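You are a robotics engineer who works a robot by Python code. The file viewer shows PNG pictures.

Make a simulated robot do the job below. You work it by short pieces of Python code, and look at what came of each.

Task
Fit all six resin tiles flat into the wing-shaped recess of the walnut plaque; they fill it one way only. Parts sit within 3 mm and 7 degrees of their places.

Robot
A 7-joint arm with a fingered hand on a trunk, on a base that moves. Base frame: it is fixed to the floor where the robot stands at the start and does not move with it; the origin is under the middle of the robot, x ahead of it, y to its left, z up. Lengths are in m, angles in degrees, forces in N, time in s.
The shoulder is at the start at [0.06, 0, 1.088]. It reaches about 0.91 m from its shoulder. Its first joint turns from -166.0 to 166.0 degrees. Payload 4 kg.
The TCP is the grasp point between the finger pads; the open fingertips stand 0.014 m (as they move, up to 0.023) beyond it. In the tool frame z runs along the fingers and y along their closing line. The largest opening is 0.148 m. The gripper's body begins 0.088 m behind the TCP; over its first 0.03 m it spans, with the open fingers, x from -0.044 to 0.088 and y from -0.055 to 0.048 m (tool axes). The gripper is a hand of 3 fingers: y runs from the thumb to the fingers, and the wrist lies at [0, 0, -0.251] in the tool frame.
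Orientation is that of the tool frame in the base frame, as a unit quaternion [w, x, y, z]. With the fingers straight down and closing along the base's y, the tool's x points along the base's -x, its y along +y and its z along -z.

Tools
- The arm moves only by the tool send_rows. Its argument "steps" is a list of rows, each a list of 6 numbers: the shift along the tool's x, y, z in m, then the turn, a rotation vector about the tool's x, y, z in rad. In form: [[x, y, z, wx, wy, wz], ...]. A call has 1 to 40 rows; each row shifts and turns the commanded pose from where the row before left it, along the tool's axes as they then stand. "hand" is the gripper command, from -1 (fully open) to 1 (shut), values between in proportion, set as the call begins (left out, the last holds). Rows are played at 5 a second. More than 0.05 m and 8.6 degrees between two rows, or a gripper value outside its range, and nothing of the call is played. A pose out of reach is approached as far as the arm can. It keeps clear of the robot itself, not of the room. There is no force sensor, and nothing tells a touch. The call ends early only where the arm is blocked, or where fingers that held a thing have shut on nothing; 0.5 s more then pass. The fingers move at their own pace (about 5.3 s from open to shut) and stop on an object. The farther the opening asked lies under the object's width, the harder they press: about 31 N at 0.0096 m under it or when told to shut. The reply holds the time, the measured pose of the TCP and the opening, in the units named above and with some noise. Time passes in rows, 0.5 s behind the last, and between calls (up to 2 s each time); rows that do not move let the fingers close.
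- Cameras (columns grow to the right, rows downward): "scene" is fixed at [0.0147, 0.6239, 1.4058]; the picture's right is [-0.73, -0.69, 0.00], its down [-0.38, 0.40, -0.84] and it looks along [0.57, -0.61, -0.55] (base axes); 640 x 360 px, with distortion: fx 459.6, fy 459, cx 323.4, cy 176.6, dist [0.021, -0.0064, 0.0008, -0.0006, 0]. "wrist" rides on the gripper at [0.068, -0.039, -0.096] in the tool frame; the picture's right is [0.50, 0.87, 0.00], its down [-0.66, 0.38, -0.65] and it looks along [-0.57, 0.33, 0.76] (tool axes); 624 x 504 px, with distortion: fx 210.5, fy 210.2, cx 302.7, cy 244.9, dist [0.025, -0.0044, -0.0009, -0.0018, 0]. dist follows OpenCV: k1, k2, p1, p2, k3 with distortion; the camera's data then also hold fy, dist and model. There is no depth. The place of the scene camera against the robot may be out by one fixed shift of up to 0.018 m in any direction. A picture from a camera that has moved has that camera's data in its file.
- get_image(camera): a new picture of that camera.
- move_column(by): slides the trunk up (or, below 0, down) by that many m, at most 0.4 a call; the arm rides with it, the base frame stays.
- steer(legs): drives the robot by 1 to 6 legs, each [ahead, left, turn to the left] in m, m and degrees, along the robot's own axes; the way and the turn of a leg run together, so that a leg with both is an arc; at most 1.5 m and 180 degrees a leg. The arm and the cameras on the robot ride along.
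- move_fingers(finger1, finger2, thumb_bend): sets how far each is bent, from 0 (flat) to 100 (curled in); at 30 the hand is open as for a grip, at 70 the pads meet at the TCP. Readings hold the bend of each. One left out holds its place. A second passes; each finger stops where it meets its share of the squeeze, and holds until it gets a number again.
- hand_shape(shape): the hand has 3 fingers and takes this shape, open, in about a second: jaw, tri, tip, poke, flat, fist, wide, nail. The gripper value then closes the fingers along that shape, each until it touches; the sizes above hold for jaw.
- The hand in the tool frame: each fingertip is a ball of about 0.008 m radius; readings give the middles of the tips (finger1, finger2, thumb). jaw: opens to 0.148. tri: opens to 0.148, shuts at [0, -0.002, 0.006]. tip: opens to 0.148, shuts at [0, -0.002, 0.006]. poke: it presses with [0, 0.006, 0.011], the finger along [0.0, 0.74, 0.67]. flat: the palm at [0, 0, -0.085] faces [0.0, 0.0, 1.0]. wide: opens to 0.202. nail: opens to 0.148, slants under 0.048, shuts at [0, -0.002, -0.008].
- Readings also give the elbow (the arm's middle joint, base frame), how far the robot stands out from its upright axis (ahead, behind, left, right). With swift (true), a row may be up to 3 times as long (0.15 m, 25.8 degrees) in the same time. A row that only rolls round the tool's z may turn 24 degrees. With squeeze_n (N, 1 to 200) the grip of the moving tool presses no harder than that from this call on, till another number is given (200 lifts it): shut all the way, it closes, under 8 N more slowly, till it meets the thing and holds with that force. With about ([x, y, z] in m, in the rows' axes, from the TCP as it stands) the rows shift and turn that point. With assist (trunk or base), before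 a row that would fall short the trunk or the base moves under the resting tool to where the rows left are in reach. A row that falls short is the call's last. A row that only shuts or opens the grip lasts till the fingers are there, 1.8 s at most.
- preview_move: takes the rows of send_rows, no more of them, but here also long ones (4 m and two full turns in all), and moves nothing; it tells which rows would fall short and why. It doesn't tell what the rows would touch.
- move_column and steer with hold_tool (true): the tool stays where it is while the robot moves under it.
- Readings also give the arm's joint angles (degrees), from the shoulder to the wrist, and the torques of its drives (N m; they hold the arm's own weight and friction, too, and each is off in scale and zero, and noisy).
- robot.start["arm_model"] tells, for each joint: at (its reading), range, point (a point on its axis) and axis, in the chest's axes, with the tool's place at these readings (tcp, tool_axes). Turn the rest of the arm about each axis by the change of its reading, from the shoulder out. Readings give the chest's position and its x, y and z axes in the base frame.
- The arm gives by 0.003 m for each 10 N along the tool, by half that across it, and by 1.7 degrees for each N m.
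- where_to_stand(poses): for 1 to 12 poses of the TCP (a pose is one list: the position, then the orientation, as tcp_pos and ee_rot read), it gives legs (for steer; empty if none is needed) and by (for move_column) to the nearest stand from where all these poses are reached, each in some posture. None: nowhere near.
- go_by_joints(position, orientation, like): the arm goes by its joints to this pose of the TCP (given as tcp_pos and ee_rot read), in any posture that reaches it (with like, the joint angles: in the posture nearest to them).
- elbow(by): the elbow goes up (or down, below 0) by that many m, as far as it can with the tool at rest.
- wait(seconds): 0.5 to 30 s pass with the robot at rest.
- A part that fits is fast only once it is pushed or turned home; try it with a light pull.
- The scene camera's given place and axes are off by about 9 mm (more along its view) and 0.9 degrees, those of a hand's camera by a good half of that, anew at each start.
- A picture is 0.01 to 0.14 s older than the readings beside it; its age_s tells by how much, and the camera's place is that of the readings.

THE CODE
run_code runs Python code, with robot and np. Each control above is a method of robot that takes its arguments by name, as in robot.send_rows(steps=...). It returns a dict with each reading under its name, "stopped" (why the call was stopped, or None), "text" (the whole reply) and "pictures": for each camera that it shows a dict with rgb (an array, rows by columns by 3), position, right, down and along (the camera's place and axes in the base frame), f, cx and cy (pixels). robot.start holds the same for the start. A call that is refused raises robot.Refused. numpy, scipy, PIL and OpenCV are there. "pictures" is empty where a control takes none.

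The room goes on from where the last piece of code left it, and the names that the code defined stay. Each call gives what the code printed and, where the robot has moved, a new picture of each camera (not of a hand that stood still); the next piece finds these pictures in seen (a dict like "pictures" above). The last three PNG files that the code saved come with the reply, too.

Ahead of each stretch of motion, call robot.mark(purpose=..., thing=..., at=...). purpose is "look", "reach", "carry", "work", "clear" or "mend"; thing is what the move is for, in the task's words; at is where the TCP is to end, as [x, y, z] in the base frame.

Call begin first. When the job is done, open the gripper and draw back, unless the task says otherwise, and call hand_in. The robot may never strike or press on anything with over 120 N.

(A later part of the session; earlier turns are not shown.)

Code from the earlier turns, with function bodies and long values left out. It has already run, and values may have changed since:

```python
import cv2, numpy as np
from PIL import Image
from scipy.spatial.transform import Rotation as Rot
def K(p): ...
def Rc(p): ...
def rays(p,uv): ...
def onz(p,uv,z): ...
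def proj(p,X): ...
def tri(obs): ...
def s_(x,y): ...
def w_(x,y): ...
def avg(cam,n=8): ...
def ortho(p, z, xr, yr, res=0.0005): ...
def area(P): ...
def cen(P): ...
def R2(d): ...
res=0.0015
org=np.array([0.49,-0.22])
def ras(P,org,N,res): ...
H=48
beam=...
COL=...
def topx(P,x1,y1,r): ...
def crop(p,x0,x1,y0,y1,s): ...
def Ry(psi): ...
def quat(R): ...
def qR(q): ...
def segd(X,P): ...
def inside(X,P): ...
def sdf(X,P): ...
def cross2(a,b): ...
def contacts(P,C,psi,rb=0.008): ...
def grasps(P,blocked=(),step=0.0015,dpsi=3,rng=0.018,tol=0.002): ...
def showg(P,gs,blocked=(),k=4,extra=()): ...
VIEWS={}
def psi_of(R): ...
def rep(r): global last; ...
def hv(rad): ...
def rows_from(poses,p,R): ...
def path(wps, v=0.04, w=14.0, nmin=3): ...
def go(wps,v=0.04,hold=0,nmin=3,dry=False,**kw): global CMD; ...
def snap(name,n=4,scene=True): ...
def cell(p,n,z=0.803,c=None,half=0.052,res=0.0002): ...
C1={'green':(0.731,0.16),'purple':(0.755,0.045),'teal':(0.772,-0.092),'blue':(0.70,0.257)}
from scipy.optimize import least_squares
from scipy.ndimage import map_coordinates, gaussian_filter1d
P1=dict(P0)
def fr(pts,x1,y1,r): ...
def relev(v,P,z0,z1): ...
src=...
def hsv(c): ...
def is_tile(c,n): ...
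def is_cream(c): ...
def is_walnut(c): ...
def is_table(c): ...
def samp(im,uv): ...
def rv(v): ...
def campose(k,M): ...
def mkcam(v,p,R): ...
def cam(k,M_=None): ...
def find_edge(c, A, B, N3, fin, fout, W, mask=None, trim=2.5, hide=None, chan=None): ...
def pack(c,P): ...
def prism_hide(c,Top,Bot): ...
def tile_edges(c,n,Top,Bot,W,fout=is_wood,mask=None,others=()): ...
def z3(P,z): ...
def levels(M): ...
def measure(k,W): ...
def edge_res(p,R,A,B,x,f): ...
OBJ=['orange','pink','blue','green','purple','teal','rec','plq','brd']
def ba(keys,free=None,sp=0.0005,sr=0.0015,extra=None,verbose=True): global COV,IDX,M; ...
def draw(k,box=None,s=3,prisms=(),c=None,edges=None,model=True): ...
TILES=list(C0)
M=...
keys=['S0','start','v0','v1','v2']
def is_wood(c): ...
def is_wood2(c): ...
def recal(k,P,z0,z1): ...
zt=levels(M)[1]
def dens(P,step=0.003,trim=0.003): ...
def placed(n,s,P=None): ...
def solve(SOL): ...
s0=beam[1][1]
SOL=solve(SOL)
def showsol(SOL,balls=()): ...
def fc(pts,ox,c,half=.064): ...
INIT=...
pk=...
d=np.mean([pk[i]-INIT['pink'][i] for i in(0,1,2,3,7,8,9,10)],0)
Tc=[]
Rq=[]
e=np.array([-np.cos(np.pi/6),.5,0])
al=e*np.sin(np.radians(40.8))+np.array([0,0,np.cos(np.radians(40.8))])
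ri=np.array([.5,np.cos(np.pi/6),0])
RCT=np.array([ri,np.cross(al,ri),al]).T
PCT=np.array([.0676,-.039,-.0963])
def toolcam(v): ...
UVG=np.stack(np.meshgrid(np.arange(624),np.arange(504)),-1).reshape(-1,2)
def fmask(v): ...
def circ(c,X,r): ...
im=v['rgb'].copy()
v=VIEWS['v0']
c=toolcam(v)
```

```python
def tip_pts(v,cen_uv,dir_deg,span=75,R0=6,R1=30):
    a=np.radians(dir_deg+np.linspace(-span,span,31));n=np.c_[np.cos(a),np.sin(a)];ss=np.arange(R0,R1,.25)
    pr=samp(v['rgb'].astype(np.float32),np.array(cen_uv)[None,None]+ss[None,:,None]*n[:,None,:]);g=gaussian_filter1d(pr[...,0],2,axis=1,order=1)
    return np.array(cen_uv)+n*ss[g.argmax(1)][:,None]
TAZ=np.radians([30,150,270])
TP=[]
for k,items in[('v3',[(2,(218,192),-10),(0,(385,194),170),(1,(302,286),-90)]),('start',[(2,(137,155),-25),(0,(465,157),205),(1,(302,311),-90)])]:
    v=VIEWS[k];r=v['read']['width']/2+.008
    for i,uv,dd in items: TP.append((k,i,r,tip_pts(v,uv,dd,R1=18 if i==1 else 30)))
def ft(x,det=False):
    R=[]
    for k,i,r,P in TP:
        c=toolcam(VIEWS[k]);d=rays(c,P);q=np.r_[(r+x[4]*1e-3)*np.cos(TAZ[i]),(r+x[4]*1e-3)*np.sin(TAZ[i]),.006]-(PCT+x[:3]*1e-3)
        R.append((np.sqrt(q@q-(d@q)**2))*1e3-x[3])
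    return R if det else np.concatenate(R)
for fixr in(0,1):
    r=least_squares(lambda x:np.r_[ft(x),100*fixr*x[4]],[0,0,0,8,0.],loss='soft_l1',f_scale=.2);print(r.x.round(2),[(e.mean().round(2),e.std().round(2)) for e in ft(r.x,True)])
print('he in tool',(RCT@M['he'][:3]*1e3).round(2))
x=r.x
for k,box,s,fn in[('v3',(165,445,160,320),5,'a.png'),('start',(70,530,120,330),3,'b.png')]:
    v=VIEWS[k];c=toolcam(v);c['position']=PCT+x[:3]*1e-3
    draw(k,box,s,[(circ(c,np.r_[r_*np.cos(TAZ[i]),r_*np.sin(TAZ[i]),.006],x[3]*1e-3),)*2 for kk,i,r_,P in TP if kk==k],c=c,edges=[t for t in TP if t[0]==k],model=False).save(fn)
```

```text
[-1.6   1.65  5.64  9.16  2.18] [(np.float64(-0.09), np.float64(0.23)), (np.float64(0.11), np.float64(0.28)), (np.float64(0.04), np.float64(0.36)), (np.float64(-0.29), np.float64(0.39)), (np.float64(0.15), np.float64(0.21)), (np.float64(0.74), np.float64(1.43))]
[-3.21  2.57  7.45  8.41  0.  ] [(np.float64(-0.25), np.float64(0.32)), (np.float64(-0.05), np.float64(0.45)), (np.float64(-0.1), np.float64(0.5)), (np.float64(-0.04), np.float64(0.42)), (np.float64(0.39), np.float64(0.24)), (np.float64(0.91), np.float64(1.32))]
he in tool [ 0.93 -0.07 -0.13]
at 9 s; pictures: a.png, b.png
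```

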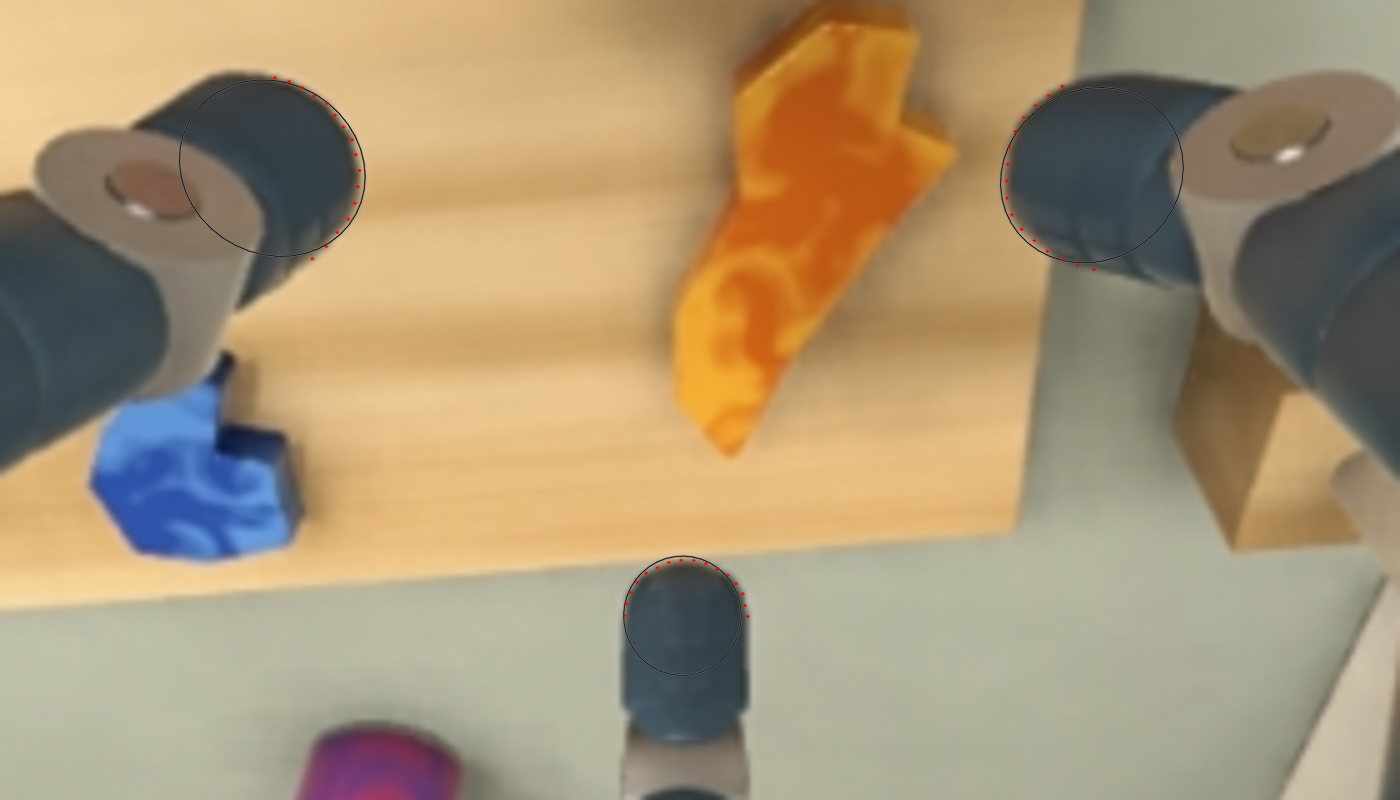

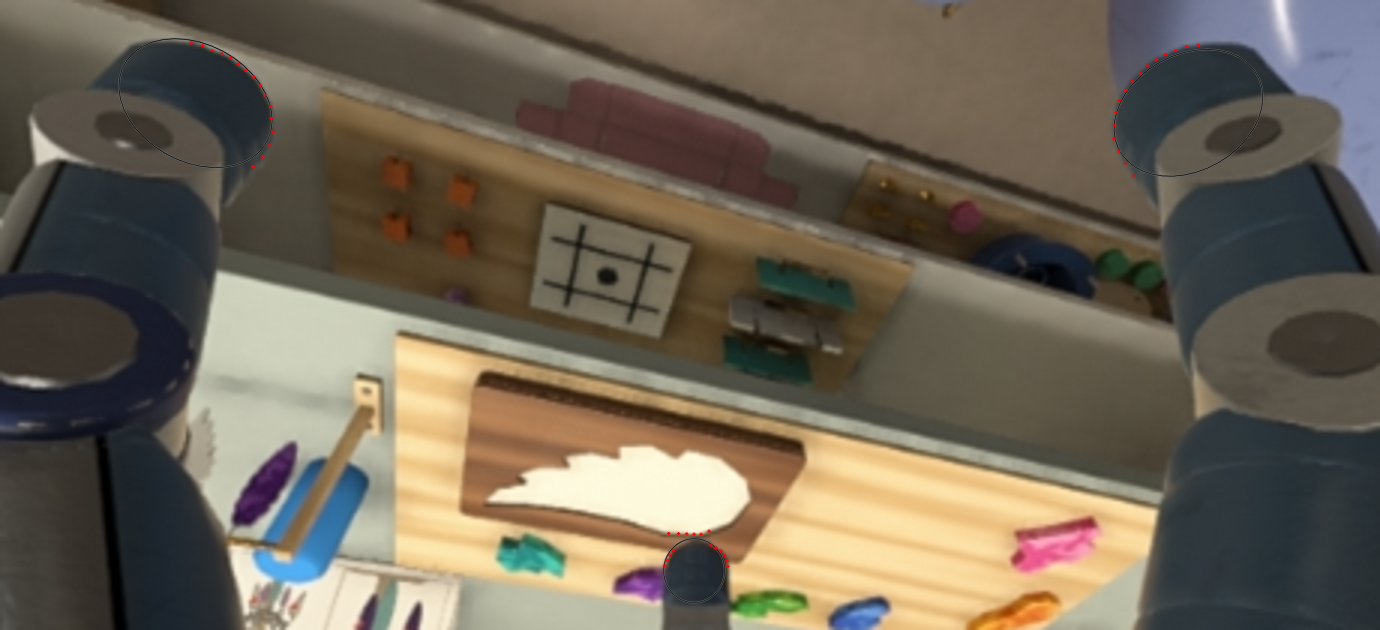

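```python
src2=src[src.index('def tile_edges'):src.index('def draw')]
src2=src2.replace("lambda x:is_tile(x,n),fout","(lambda x:is_tile(x,n)) if (mask is None or strict) else (lambda x:x.min(1)<185),fout").replace("mask=None,others=())","mask=None,others=(),strict=False)")
src2=src2.replace("else: R.append((m[k]-M0[k]).ravel()/0.005)","elif k=='bev': R.append((m[k]-0.0006)/0.0004)\n            elif k in INIT: e=m[k]-INIT[k];R.append((e-e.mean(0)).ravel()/0.001);R.append(e.mean(0)/0.01)\n            else: R.append((m[k]-M0[k]).ravel()/0.01)")
src2=src2.replace("['he','sc','z','bias']+OBJ","['he','sc','z','bias','bev']+OBJ").replace("in('he','sc','z')","in('he','sc','z','bev')")
src2=src2.replace("return (edge_res(p,R,np.c_[V[ia],Z],np.c_[V[ib],Z],x,VIEWS[k]['f'])","A,B=bevel(p,np.c_[V[ia],Z],np.c_[V[ib],Z],np.where(bi==0,m['bev'][lv%2],0))\n        return (edge_res(p,R,A,B,x,VIEWS[k]['f'])")
def bevel(p,A,B,b,up=np.array([0,0,1.])):
    N=np.cross(up,B-A);N/=np.linalg.norm(N,axis=1)[:,None];q=p-A;th=np.arctan2(np.abs((q*N).sum(1)),q@up)
    s=(b*(np.cos(th)+np.sin(th)-1)/np.cos(th))[:,None]*N
    return A-s,B-s
exec(src2)
M['bev']=np.array([.0006,.0006])
for n in TILES: M[n]=INIT[n].copy()
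keys=['S0','start','v0','v1','v2','v3']
for W in(1.5,1.0,1.0):
    for k in keys: measure(k,W*(2 if k in('v2','v3') else 1))
    ba(keys,verbose=False)
ba(keys)
SOL=solve(SOL)
showsol(SOL).save('a.png');draw('v3',(150,450,0,310),3).save('b.png');draw('S0',(130,420,120,340),5).save('c.png')
```

```text
he [  0.74   2.94   1.98 -13.53  -2.69  -3.18] +- [0.88 2.27 2.61 1.38 1.2  1.44]
sc [-17.55  -1.43   7.28   4.25   8.17   7.97] +- [2.17 3.26 2.64 1.59 1.87 1.48]
z [797.47  12.6  816.64   4.77] +- [3.38 0.35 3.37 0.31]
bev [0.49 0.3 ] +- [0.34 0.36]
bias [-0.08  0.21 -0.12  0.09 -0.05  0.06 -0.14 -0.03]
S0 108 med 0.07 rms 0.18 [0.]
start 51 med 0.049 rms 0.07 [ 0.2  0.2 -0.3 -0.4  0.6  0.5]
v0 98 med 0.06 rms 0.11 [ 0.3  0.2 -0.1  0.1 -0.   0.6]
v1 102 med 0.034 rms 0.09 [-0.1 -0.3 -0.3  1.1 -0.1  0. ]
v2 106 med 0.06 rms 0.17 [ 0.3 -0.1  0.4 -1.3 -0.8  0.4]
v3 66 med 0.058 rms 0.33 [-0.6  0.1  0.  -0.7  0.7 -1.2]
gap wall, tile [-0.28  2.61]
orange [ 6.65200e-01 -1.13300e-01  3.10412e+02] rms 0.58
pink [ 6.400000e-01 -3.640000e-02  1.332348e+02] rms 0.59
blue [ 5.791000e-01 -2.640000e-02  1.659145e+02] rms 0.34
green [ 6.265000e-01 -1.164000e-01  1.902203e+02] rms 0.62
purple [6.110000e-01 1.320000e-02 2.456218e+02] rms 0.34
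teal [ 5.95700e-01 -7.09000e-02  2.49595e+02] rms 0.91
at 9 s; pictures: a.png, b.png, c.png
```

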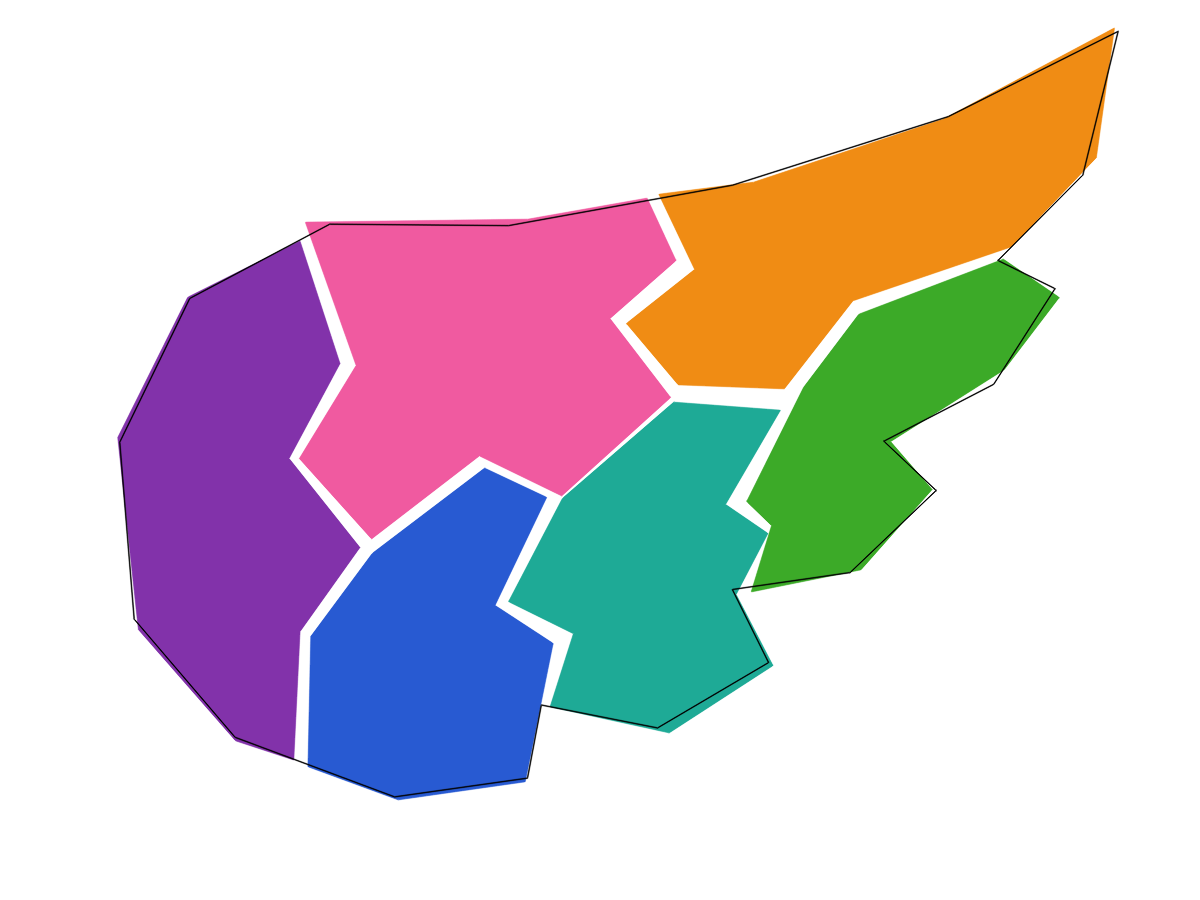

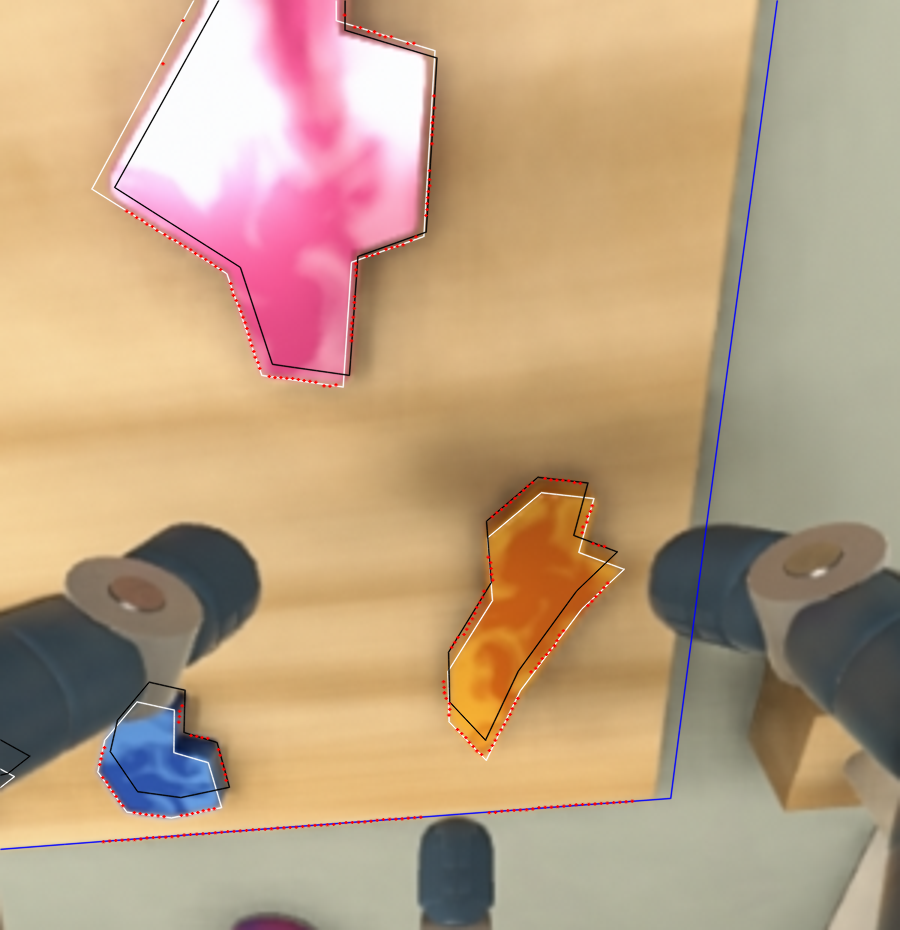

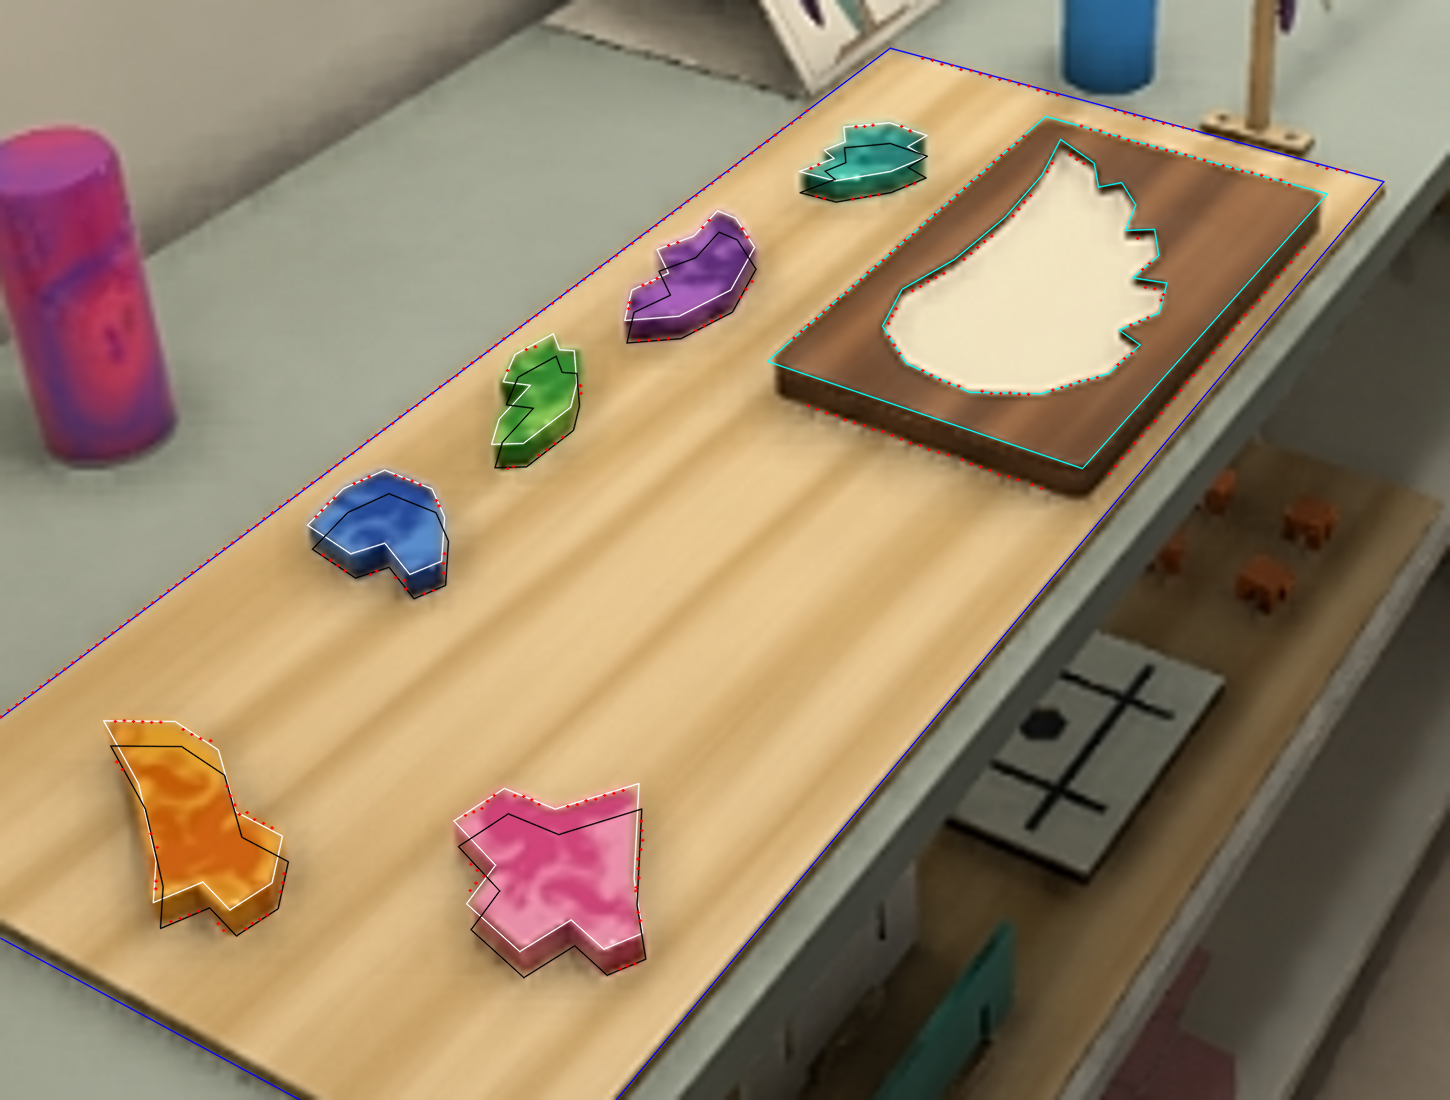

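```python
inner={'a1':(685,265),'a2':(618,320),'J1':(675,393),'J2':(785,398),'b1':(856,307),'c1':(736,503),'c2':(770,530),'J3':(557,497),'d1':(502,603),'d2':(563,638),'e1':(482,462),'J4':(368,546),'f1':(305,634),'g1':(294,459),'g2':(348,364)}
NM={k:22+i for i,k in enumerate(inner)};NM.update(A=37,F=38,G=39)
LOOP={'orange':[0,1,2,'b1','J2','J1','a2','a1','A',20,21],'pink':['J4','g1','g2','G',18,19,'A','a1','a2','J1','J3','e1'],'blue':[13,'F','f1','J4','e1','J3','d1','d2',11,12],
'green':[7,8,'c2','c1','J2','b1',2,3,4,5,6],'purple':['F',14,15,16,17,'G','g2','g1','J4','f1'],'teal':[9,10,11,'d2','d1','J3','J1','J2','c1','c2',8]}
LOOP={n:[NM.get(i,i) for i in l] for n,l in LOOP.items()}
def offset(P,d):
    e=np.roll(P,-1,0)-P;n=np.c_[-e[:,1],e[:,0]];n/=np.linalg.norm(n,axis=1)[:,None];m=np.roll(n,1,0)
    return P+d*(n+m)/(1+(n*m).sum(1))[:,None]
def derive(m):
    V=m['V'];t=m['t']*30;V=np.vstack([V,V[19]+t[0]*(V[20]-V[19]),V[13]+t[1]*(V[14]-V[13]),V[17]+t[2]*(V[18]-V[17])])
    m['rec']=offset(V[:22],m['gap'][1])
    for n in TILES:
        Q=offset(V[LOOP[n]],-m['gap'][0]);m['Q_'+n]=Q;p=m['p_'+n];m[n]=(Q-CREF[n])@R2(-p[2]*1e3).T+p[:2]
    return m
Mold=dict(M)
CREF={n:SOL[n][:2].copy() for n in TILES}
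M['V']=np.vstack([M['rec'],fr(list(inner.values()),.71,.06,.0002)]);M['t']=np.array([.65,.59,.84])/30;M['gap']=np.array([.0007,.0003])
for n in TILES: M['p_'+n]=np.r_[cen(M[n]),SOL[n][2]*1e-3]
M=derive(M);INIT={'V':M['V'].copy()}
src3=src2.replace("        return m\n","        return derive(m)\n").replace("['he','sc','z','bias','bev']+OBJ","['he','sc','z','bias','bev','V','t','gap','plq','brd']+['p_'+n for n in TILES]").replace("in('he','sc','z','bev')","in('he','sc','z','bev','gap')").replace(".ravel()/0.001)",".ravel()/0.002)")
src3=src3.replace("P=find_edge(c,A,B,N3,a[0],a[1],W,mask","P=find_edge(c,A,B,N3,a[0],a[1],6 if n=='brd' else W+1,mask")
exec(src3)
v=VIEWS['v3'];v['mask']=fmask(v);v['mask'][:88,170:310]=True
for W in(1.5,1.0,1.0):
    for k in keys: measure(k,W*(2 if k in('v2','v3') else 1))
    ba(keys,verbose=False)
ba(keys)
def getsol(): return {n:np.r_[cen(M['Q_'+n]),M['p_'+n][2]*1e3] for n in TILES}
SOL=getsol()
showsol(SOL).save('a.png');draw('v3',(150,450,0,310),3).save('b.png');draw('S0',(130,420,120,340),5).save('c.png')
```

```text
he [  1.02   3.39   2.09 -12.92  -3.47  -2.21] +- [0.89 2.27 2.62 1.38 1.21 1.46]
sc [-20.72   1.12   9.32   6.57  10.85   9.38] +- [2.25 3.29 2.66 1.65 1.93 1.49]
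z [797.21  13.04 816.5    4.69] +- [3.38 0.33 3.37 0.3 ]
bev [0.54 0.51] +- [0.34 0.37]
gap [ 0.7  -0.27] +- [0.13 0.2 ]
bias [-0.17  0.19 -0.15  0.08 -0.1   0.06 -0.19 -0.05]
S0 107 med 0.056 rms 0.14 [0.]
start 51 med 0.051 rms 0.08 [ 0.   0.2 -0.2 -0.2  0.5  0.6]
v0 97 med 0.051 rms 0.08 [ 0.2  0.2 -0.1  0.   0.   0.4]
v1 101 med 0.053 rms 0.11 [-0.2 -0.4 -0.4  0.8  0.1 -0.1]
v2 111 med 0.084 rms 0.4 [ 0.3  0.   0.2 -1.6 -1.1  0.3]
v3 59 med 0.068 rms 0.39 [-0.4  0.1  0.3 -0.4  1.  -0.7]
at 9 s; pictures: a.png, b.png, c.png
```

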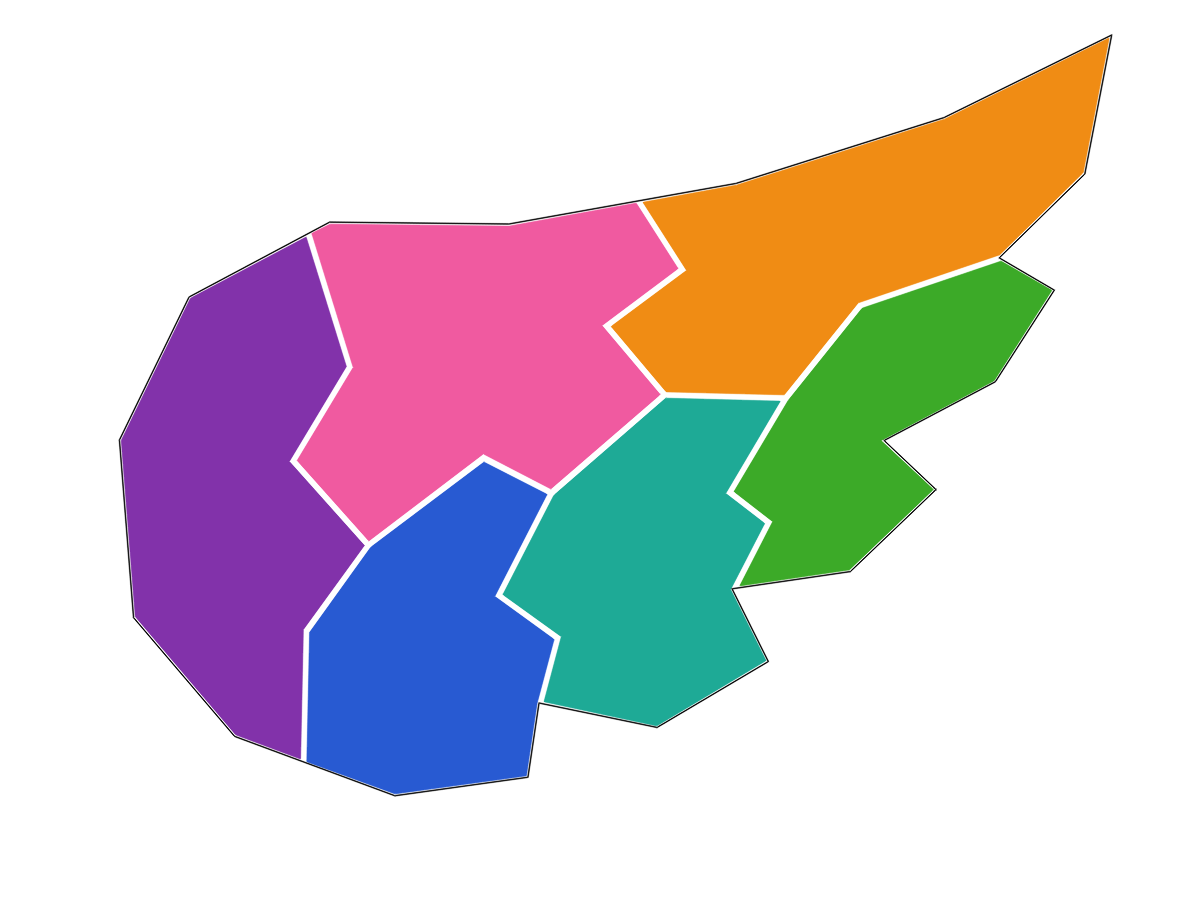

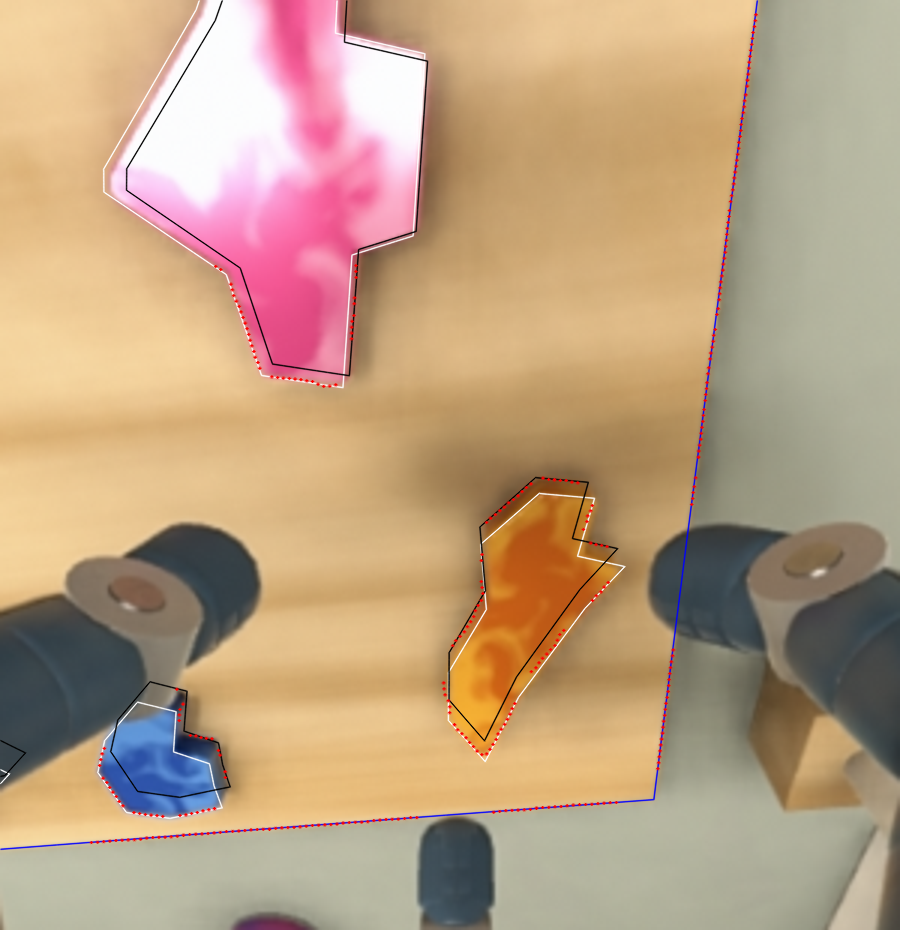

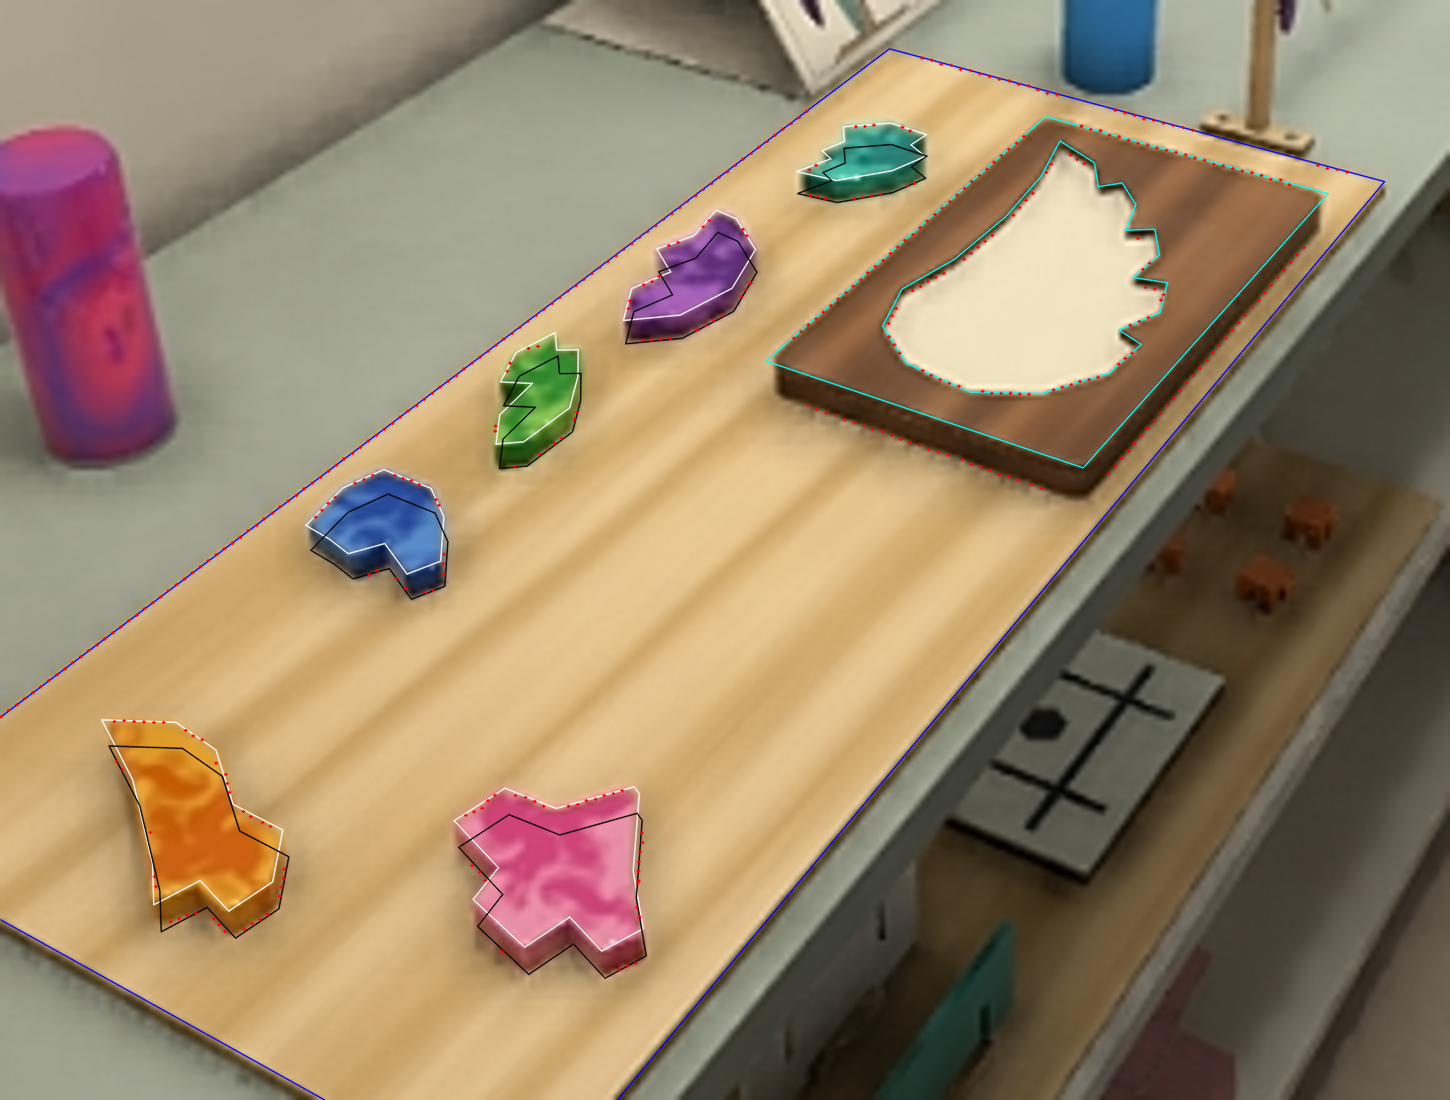

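```python
def ovl(c,P,z,cc=None,half=.052,res=.0002,more=()):
    cc=cen(P) if cc is None else cc;im=cell(c,None,z,cc,half,res);f=lambda Q:(topx(Q,cc[0]+half,cc[1]+half,res)*16).astype(np.int32)
    cv2.polylines(im,[f(P)],True,(255,255,255),1,cv2.LINE_AA,4)
    for Q,col in more: cv2.polylines(im,[f(Q)],True,col,1,cv2.LINE_AA,4)
    return im
def ovt(k,n,**kw):
    c=cam(k);Z=levels(M);return ovl(c,M[n],Z[1],(M[n].min(0)+M[n].max(0))/2,more=[(relev(c,M[n],Z[0],Z[1]),(0,0,0))],**kw)
ims=[ovt(k,n) for k,n in[('v2','green'),('v2','purple'),('v2','blue'),('v1','teal'),('v3','pink')]]+[ovt('v3','orange',half=.065,res=.00025)]
Image.fromarray(np.vstack([np.hstack(ims[:3]),np.hstack(ims[3:])])).save('a.png')
crop(VIEWS['v1'],205,305,0,170,6).save('b.png')
def resmm(k,names):
    c=cam(k);Z=levels(M)
    for n in names:
        o=[]
        for m,i,lv,P in VIEWS[k]['edges']:
            if m!=n: continue
            X=onz(c,P,Z[lv])[:,:2];a=M[n][i];e=M[n][(i+1)%len(M[n])]-a;d=cross2(e/np.linalg.norm(e),X-a)*1e3;o.append(f'{i}{"btrf"[lv]}:{d.mean():.1f}({len(d)})')
        print(k,n,' '.join(o))
for k in('v1','v2','v3'): resmm(k,TILES+['rec'])
```

```text
v1 orange 
v1 pink 
v1 blue 0t:-0.4(14) 1b:-0.6(23) 2b:-0.6(19)
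v1 green 4b:-0.7(13) 5b:-0.7(30) 6t:0.5(3) 7t:-0.8(15) 8t:-1.4(2)
v1 purple 0b:-0.1(4) 1b:-0.4(18) 7t:-0.5(6) 8t:-0.4(12) 9t:-0.7(18)
v1 teal 0t:-0.4(14) 1t:-0.5(10) 2b:-0.4(7) 4b:-0.6(14) 5b:-0.7(19) 6b:-0.5(10) 7t:-0.8(13) 9t:-0.7(8) 10t:-0.3(6)
v1 rec 1f:0.2(18) 2f:0.2(13) 3f:0.1(22) 4r:0.2(25) 5f:0.2(19) 6f:0.1(32) 7f:0.1(31) 8f:0.1(31) 9f:0.1(22) 14f:0.1(16) 15f:0.1(69) 16f:0.2(50) 17f:0.2(39) 18f:0.1(37) 19f:0.2(47) 20f:0.3(40) 21f:0.1(6)
v2 orange 
v2 pink 
v2 blue 0t:-0.4(26) 1b:-0.3(26) 2b:-0.4(33) 3b:-0.2(43) 5t:-0.3(15) 6b:-0.3(7) 7t:-0.4(22) 8t:-0.3(19) 9t:-0.3(49)
v2 green 0t:-0.2(16) 1b:-0.3(5) 2t:-0.4(4) 3b:-2.0(10) 4b:-0.2(22) 5b:-0.3(33) 6b:-0.7(7) 7t:1.0(21) 8t:-0.6(12) 9b:-0.3(3) 10t:-0.6(6)
v2 purple 0t:-0.4(6) 1t:-0.4(16) 2b:-1.1(20) 3b:-0.2(22) 4b:-0.4(20) 5t:-0.3(17) 6t:-0.6(11) 7b:2.0(7) 8t:-0.4(12) 9t:-0.4(11)
v2 teal 0t:-0.4(13) 1t:-1.0(12) 3t:-1.6(4) 4b:-0.3(9) 5b:-0.6(17) 6b:-0.8(12) 7t:-1.1(6) 9t:-0.6(4)
v2 rec 6f:0.4(16) 7f:0.2(13) 8f:0.3(21) 9f:0.1(25) 10f:0.1(18) 11f:0.3(27) 12f:0.1(25) 13f:0.1(34) 14r:0.2(52) 15r:0.2(62) 16r:0.1(40) 17r:0.1(8)
v3 orange 0t:-0.6(15) 1t:0.7(12) 2b:-0.6(20) 3t:0.4(10) 4b:-0.4(21) 5b:-0.2(14) 6t:-0.4(10) 7b:-0.2(7) 8t:-0.2(10) 9t:-1.4(19) 10t:-0.3(21)
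v3 pink 0t:-0.2(24) 1t:-0.3(32) 2t:-0.2(4) 11b:-0.2(20)
v3 blue 0t:-0.6(11) 1t:-0.6(13) 2t:-0.2(7) 4b:-0.4(2) 5b:-2.1(8) 6b:-0.1(9) 7b:-0.4(4) 8b:-0.5(4) 9t:-0.4(14)
v3 green 
v3 purple 0t:-0.7(7) 1t:-0.5(11) 2b:-2.2(5)
v3 teal 
v3 rec
at 9 s; pictures: a.png, b.png
```

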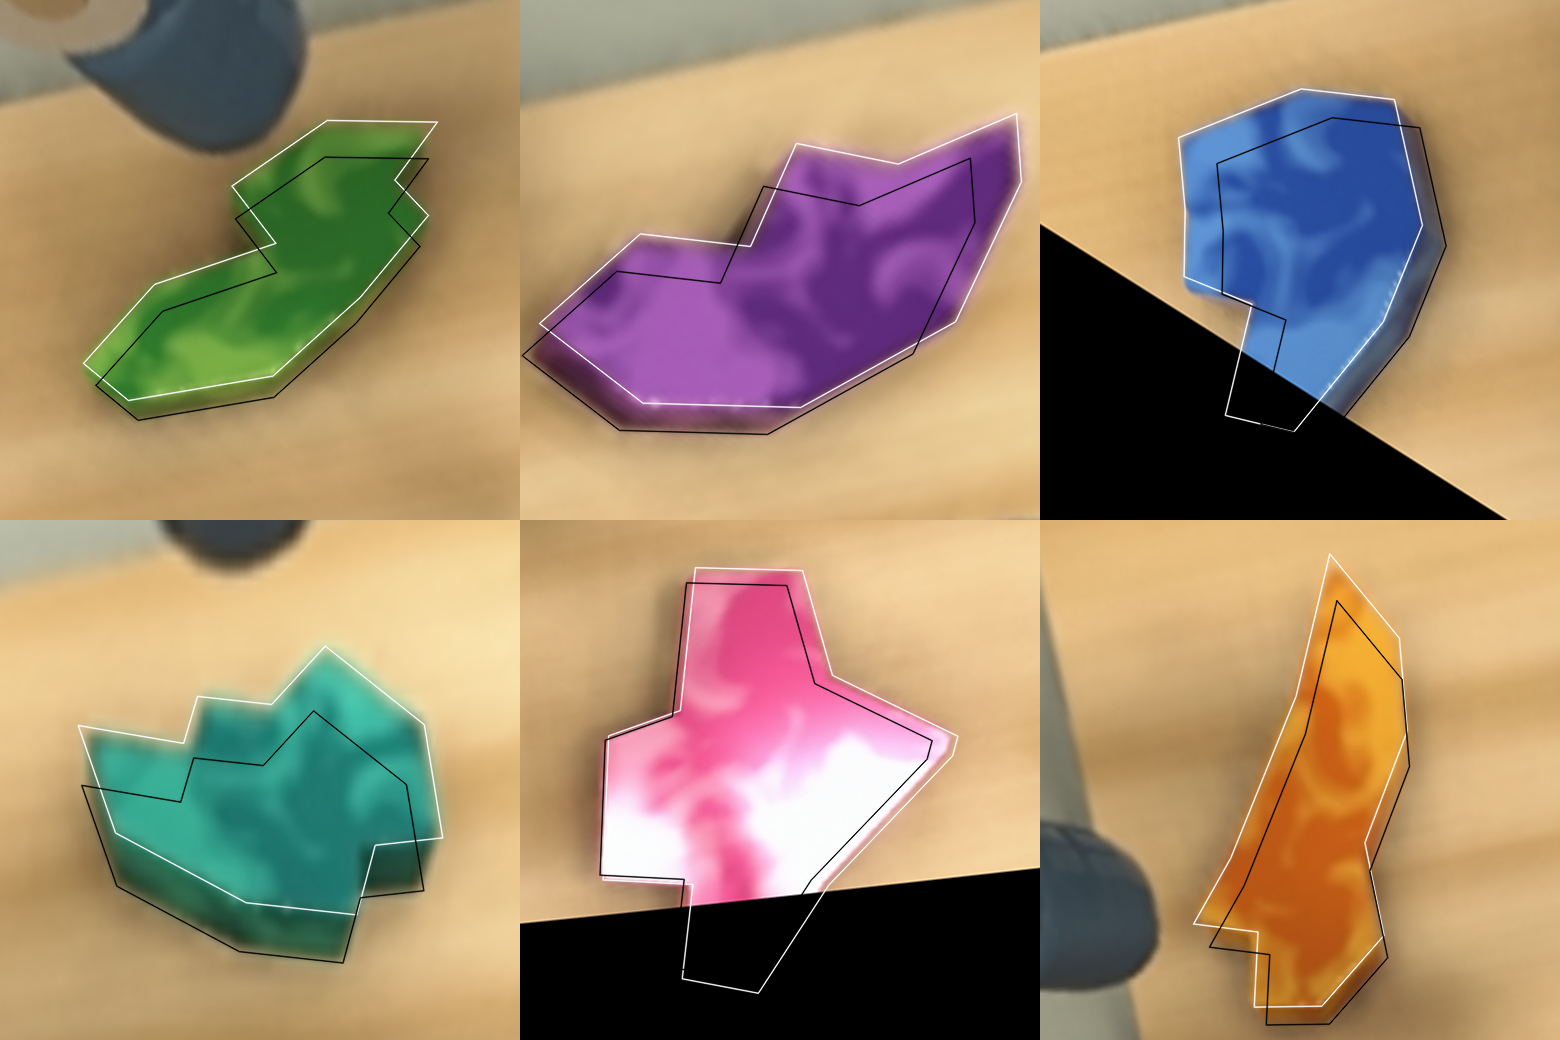

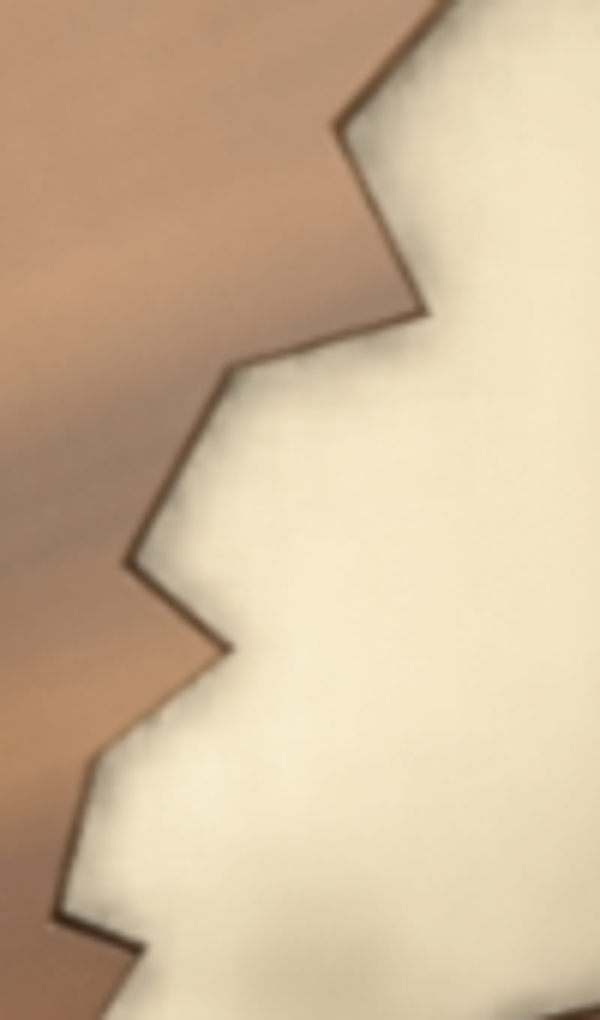

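```python
_derive=derive
def derive(m):
    m=_derive(m);m['rim']=offset(m['V'][:22],m['gap'][1]+m['gap'][2]);return m
M['gap']=np.r_[M['gap'],0.0008];M=derive(M)
src4=src3.replace("'rec','plq','brd']\n","'rec','rim','plq','brd']\n").replace("{'rec':1,'plq':2,'brd':3}","{'rec':1,'plq':2,'brd':3,'rim':3}").replace("{'plq':.6,'brd':.5}","{'plq':.6,'brd':.5,'rim':.6}").replace("4*np.log1p(r*r/4)","ROB*np.log1p(r*r/ROB)")
exec(src4);print(OBJ)
anyc=lambda x:np.ones(len(x),bool)
def measure(k,W):
    c=cam(k);Z=levels(M);out=[];v=VIEWS[k];mask=v.get('mask');o=c['position']
    for n in v.get('tiles',TILES): out+=tile_edges(c,n,z3(M[n],Z[1]),z3(M[n],Z[0]),W,mask=mask)
    for n in('rec','plq','brd'):
        Pn=M[n]
        for i in range(len(Pn)):
            j=(i+1)%len(Pn);d=Pn[j]-Pn[i];N3=np.r_[-d[1],d[0],0]/np.linalg.norm(d);side=(o[:2]-Pn[i])@N3[:2];jobs=[]
            if n=='rec':
                wd=M['gap'][2]-side/(o[2]-Z[2])*M['z'][3];a=(is_cream,is_walnut,(-.3,-.5,-.2))
                mid=np.r_[(Pn[i]+Pn[j])/2,Z[3]];wpx=np.linalg.norm(np.diff(proj(c,[mid,mid+N3*wd]),axis=0))
                if wd>0.0003: jobs.append(('rec',3,a,W))
                elif wd<-0.0003: jobs.append(('rim',2,a,W))
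                if wd>0 and wpx>2.5: jobs.append(('rim',2,(anyc,lambda x:~is_cream(x),(.5,.4,.1)),min(W,1.5)))
            elif n=='plq': jobs.append((n,0 if side>0 else 2,(is_walnut,is_wood,(.3,.5,.2)),W+1))
            elif side<0: jobs.append((n,0,(is_wood,is_table,(-1,0,.3)),W+2))
            for nm,lv,a,w in jobs:
                A,B=np.r_[M[nm][i],Z[lv]],np.r_[M[nm][j],Z[lv]]
                if n!='rec': u=(B-A)/np.linalg.norm(B-A);A=A+u*.014;B=B-u*.014
                P=find_edge(c,A,B,N3,a[0],a[1],w,mask,chan=a[2])
                if P is not None: out.append((nm,i,lv,P))
    v['edges']=out;v['obs']=[(n,i,lv,x,w) for n,i,lv,P in out for x,w in pack(c,P)]
for ROB in(100,30,9):
    for k in keys: measure(k,(3 if k in('v1','v2','v3') else 1.5))
    ba(keys,verbose=(ROB!=30))
    if ROB!=30:
        for k in('v1','v2','v3'): resmm(k,['green','orange','blue','rim'])
```

```text
['orange', 'pink', 'blue', 'green', 'purple', 'teal', 'rec', 'rim', 'plq', 'brd']
he [  0.98   3.23   1.72 -13.26  -3.53  -3.51] +- [0.9  2.28 2.62 1.37 1.21 1.45]
sc [-21.62   1.87  11.19   7.44  11.43   8.04] +- [2.18 3.28 2.68 1.62 1.88 1.59]
z [797.2   12.98 816.6    3.99] +- [3.38 0.3  3.37 0.16]
bev [0.58 0.15] +- [0.32 0.36]
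gap [ 0.69 -0.23  0.54] +- [0.12 0.19 0.1 ]
bias [-0.22 -0.   -0.15 -0.02 -0.14  0.01 -0.31 -0.12]
S0 106 med 0.087 rms 0.16 [0.]
start 48 med 0.044 rms 0.08 [-0.1  0.2 -0.1 -1.1  0.5  0.4]
v0 97 med 0.043 rms 0.12 [ 0.1  0.2 -0.1 -0.2 -0.4  0.3]
v1 125 med 0.084 rms 0.19 [-0.  -0.4 -0.4  0.8 -0.8  0. ]
v2 127 med 0.135 rms 0.26 [ 0.2  0.   0.2 -1.9 -1.4  0.9]
v3 59 med 0.131 rms 0.38 [-0.3  0.1  0.3  0.   2.5 -1.3]
v1 green 4b:-0.9(13) 5b:-0.9(31) 6t:0.3(4) 7t:-1.0(16) 8t:-1.5(5)
v1 orange 
v1 blue 0t:-0.1(14) 1b:-0.6(23) 2b:-0.8(19)
v1 rim 2r:-0.1(13) 5r:-0.0(19) 6r:0.1(34) 9r:0.0(20) 14r:-0.1(14) 15r:-0.2(72) 16r:-0.3(52) 17r:-0.1(41) 18r:-0.1(38) 19r:-0.1(47) 20r:0.2(40)
v2 green 0t:-0.0(15) 1b:-0.2(5) 2t:-0.3(5) 3b:-0.9(13) 4b:0.1(23) 5b:-0.2(34) 6b:-0.8(7) 7t:0.3(22) 8t:-0.7(13) 9b:-0.5(3) 10t:-0.7(6)
v2 orange 
v2 blue 0t:-0.5(26) 1b:-0.4(26) 2b:-0.3(33) 3b:-0.3(43) 5t:-0.1(14) 6b:-0.2(7) 7t:-0.3(22) 8t:-0.2(19) 9t:-0.2(49)
v2 rim 6r:-0.1(17) 7r:0.2(13) 8r:-0.4(21) 9r:-0.1(27) 10r:0.1(15) 11r:-0.1(27) 12r:0.1(28) 13r:0.3(40) 14r:-0.2(52) 15r:-0.0(63) 16r:-0.4(41) 17r:-0.5(7)
v3 green 
v3 orange 0t:-0.6(15) 1t:0.1(12) 2b:-0.8(20) 3t:0.2(11) 4b:-0.5(21) 5b:-0.2(14) 6t:-0.4(9) 7b:-0.1(6) 8t:0.0(10) 9t:-0.8(18) 10t:-0.1(21)
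v3 blue 0t:-0.6(11) 1t:-0.4(13) 2t:-0.1(7) 4b:-0.2(2) 5b:-1.4(10) 6b:-0.3(9) 7b:3.2(3) 8b:-0.6(4) 9t:-0.2(14)
v3 rim 
he [  0.96   3.26   1.84 -13.01  -3.39  -3.32] +- [0.9  2.28 2.62 1.41 1.22 1.47]
sc [-20.82   1.66  10.35   7.2   10.76   8.39] +- [2.24 3.32 2.71 1.7  1.92 1.63]
z [797.25  12.99 816.61   4.22] +- [3.38 0.32 3.37 0.17]
bev [0.59 0.36] +- [0.33 0.37]
gap [ 0.68 -0.25  0.31] +- [0.12 0.2  0.12]
bias [-0.19  0.05 -0.17  0.06 -0.11  0.05 -0.3  -0.05]
S0 108 med 0.08 rms 0.2 [0.]
start 48 med 0.042 rms 0.08 [-0.1  0.2 -0.2 -0.5  0.3  0.3]
v0 98 med 0.04 rms 0.11 [ 0.2  0.2 -0.1  0.1 -0.3  0.3]
v1 116 med 0.075 rms 0.19 [-0.1 -0.4 -0.4  1.  -0.6 -0. ]
v2 122 med 0.099 rms 0.33 [ 0.2  0.   0.2 -1.8 -1.   0.6]
v3 59 med 0.12 rms 0.4 [-0.3  0.1  0.2 -0.3  1.9 -0.8]
v1 green 4b:-0.7(14) 5b:-0.8(30) 6t:0.5(4) 7t:-1.0(22) 8t:-1.4(6)
v1 orange 
v1 blue 0t:-0.3(14) 1b:-0.6(23) 2b:-0.7(18)
v1 rim 2r:0.0(13) 9r:0.2(20) 14r:-0.0(14) 15r:-0.1(71) 16r:-0.2(52) 17r:-0.0(41)
v2 green 0t:-0.3(15) 1b:-0.2(5) 2t:-0.4(4) 3b:-1.3(13) 4b:0.1(22) 5b:-0.3(34) 6b:-0.7(7) 7t:1.3(23) 8t:-0.4(11) 9b:-0.3(4) 10t:-0.6(6)
v2 orange 
v2 blue 0t:-0.4(26) 1b:-0.3(27) 2b:-0.3(34) 3b:-0.3(42) 5t:-0.2(14) 6b:-0.2(7) 7t:-0.3(21) 8t:-0.2(19) 9t:-0.3(49)
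v2 rim 6r:-0.0(17) 7r:0.4(13) 8r:-0.2(21) 9r:-0.0(27) 11r:-0.0(28) 12r:0.2(27) 14r:-0.0(52) 15r:0.1(63) 16r:-0.2(40) 17r:-0.3(7)
v3 green 
v3 orange 0t:-0.5(15) 1t:0.4(12) 2b:-0.8(20) 3t:0.2(16) 4b:-0.5(21) 5b:-0.2(15) 6t:-0.4(9) 7b:-0.1(6) 8t:-0.1(11) 9t:-1.1(17) 10t:-0.2(21)
v3 blue 0t:-0.5(11) 1t:-0.5(13) 2t:-0.2(8) 4b:0.4(2) 5b:-1.7(8) 6b:-0.2(9) 7b:3.4(3) 8b:-0.4(4) 9t:-0.2(14)
v3 rim
at 9 s; pictures: none, as the robot has not moved
```

```python
a=np.hstack([np.array(draw('v2',(325,400,105,205),9,model=False)),np.array(crop(VIEWS['v2'],325,400,105,205,9))]);Image.fromarray(a).save('a.png')
a=np.hstack([np.array(draw('v3',(290,365,155,255),9,model=False)),np.array(crop(VIEWS['v3'],290,365,155,255,9))]);Image.fromarray(a).save('b.png')
print(VIEWS['v2']['rgb'][134,380:396].round().astype(int).tolist())
print(VIEWS['v2']['rgb'][130,350:366].round().astype(int).tolist())
print(VIEWS['v3']['rgb'][215,328:344].round().astype(int).tolist())
print(VIEWS['v1']['rgb'][60,446:462].round().astype(int).tolist())
```

```text
[[62, 130, 47], [82, 146, 57], [99, 158, 65], [108, 162, 67], [113, 158, 67], [123, 150, 70], [132, 135, 70], [143, 126, 74], [150, 122, 77], [152, 121, 78], [155, 124, 79], [159, 127, 82], [162, 130, 84], [164, 132, 85], [166, 134, 86], [168, 136, 87]]
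[[174, 148, 105], [168, 144, 102], [164, 139, 99], [158, 135, 95], [152, 131, 91], [143, 127, 84], [131, 121, 74], [114, 110, 59], [101, 104, 48], [99, 110, 48], [100, 116, 50], [99, 120, 48], [104, 132, 54], [114, 150, 65], [127, 172, 80], [114, 165, 70]]
[[193, 92, 23], [192, 90, 22], [190, 90, 21], [190, 93, 22], [190, 97, 24], [191, 105, 31], [191, 114, 44], [183, 120, 58], [170, 122, 69], [156, 118, 73], [154, 121, 81], [155, 124, 84], [160, 129, 89], [163, 132, 92], [168, 137, 94], [170, 139, 94]]
[[230, 212, 178], [229, 212, 178], [226, 208, 175], [220, 203, 170], [213, 196, 165], [203, 186, 156], [194, 178, 150], [185, 168, 143], [148, 130, 108], [87, 69, 50], [64, 44, 27], [76, 52, 34], [114, 85, 64], [134, 100, 78], [133, 98, 75], [132, 98, 74]]
at 9 s; pictures: a.png, b.png
```

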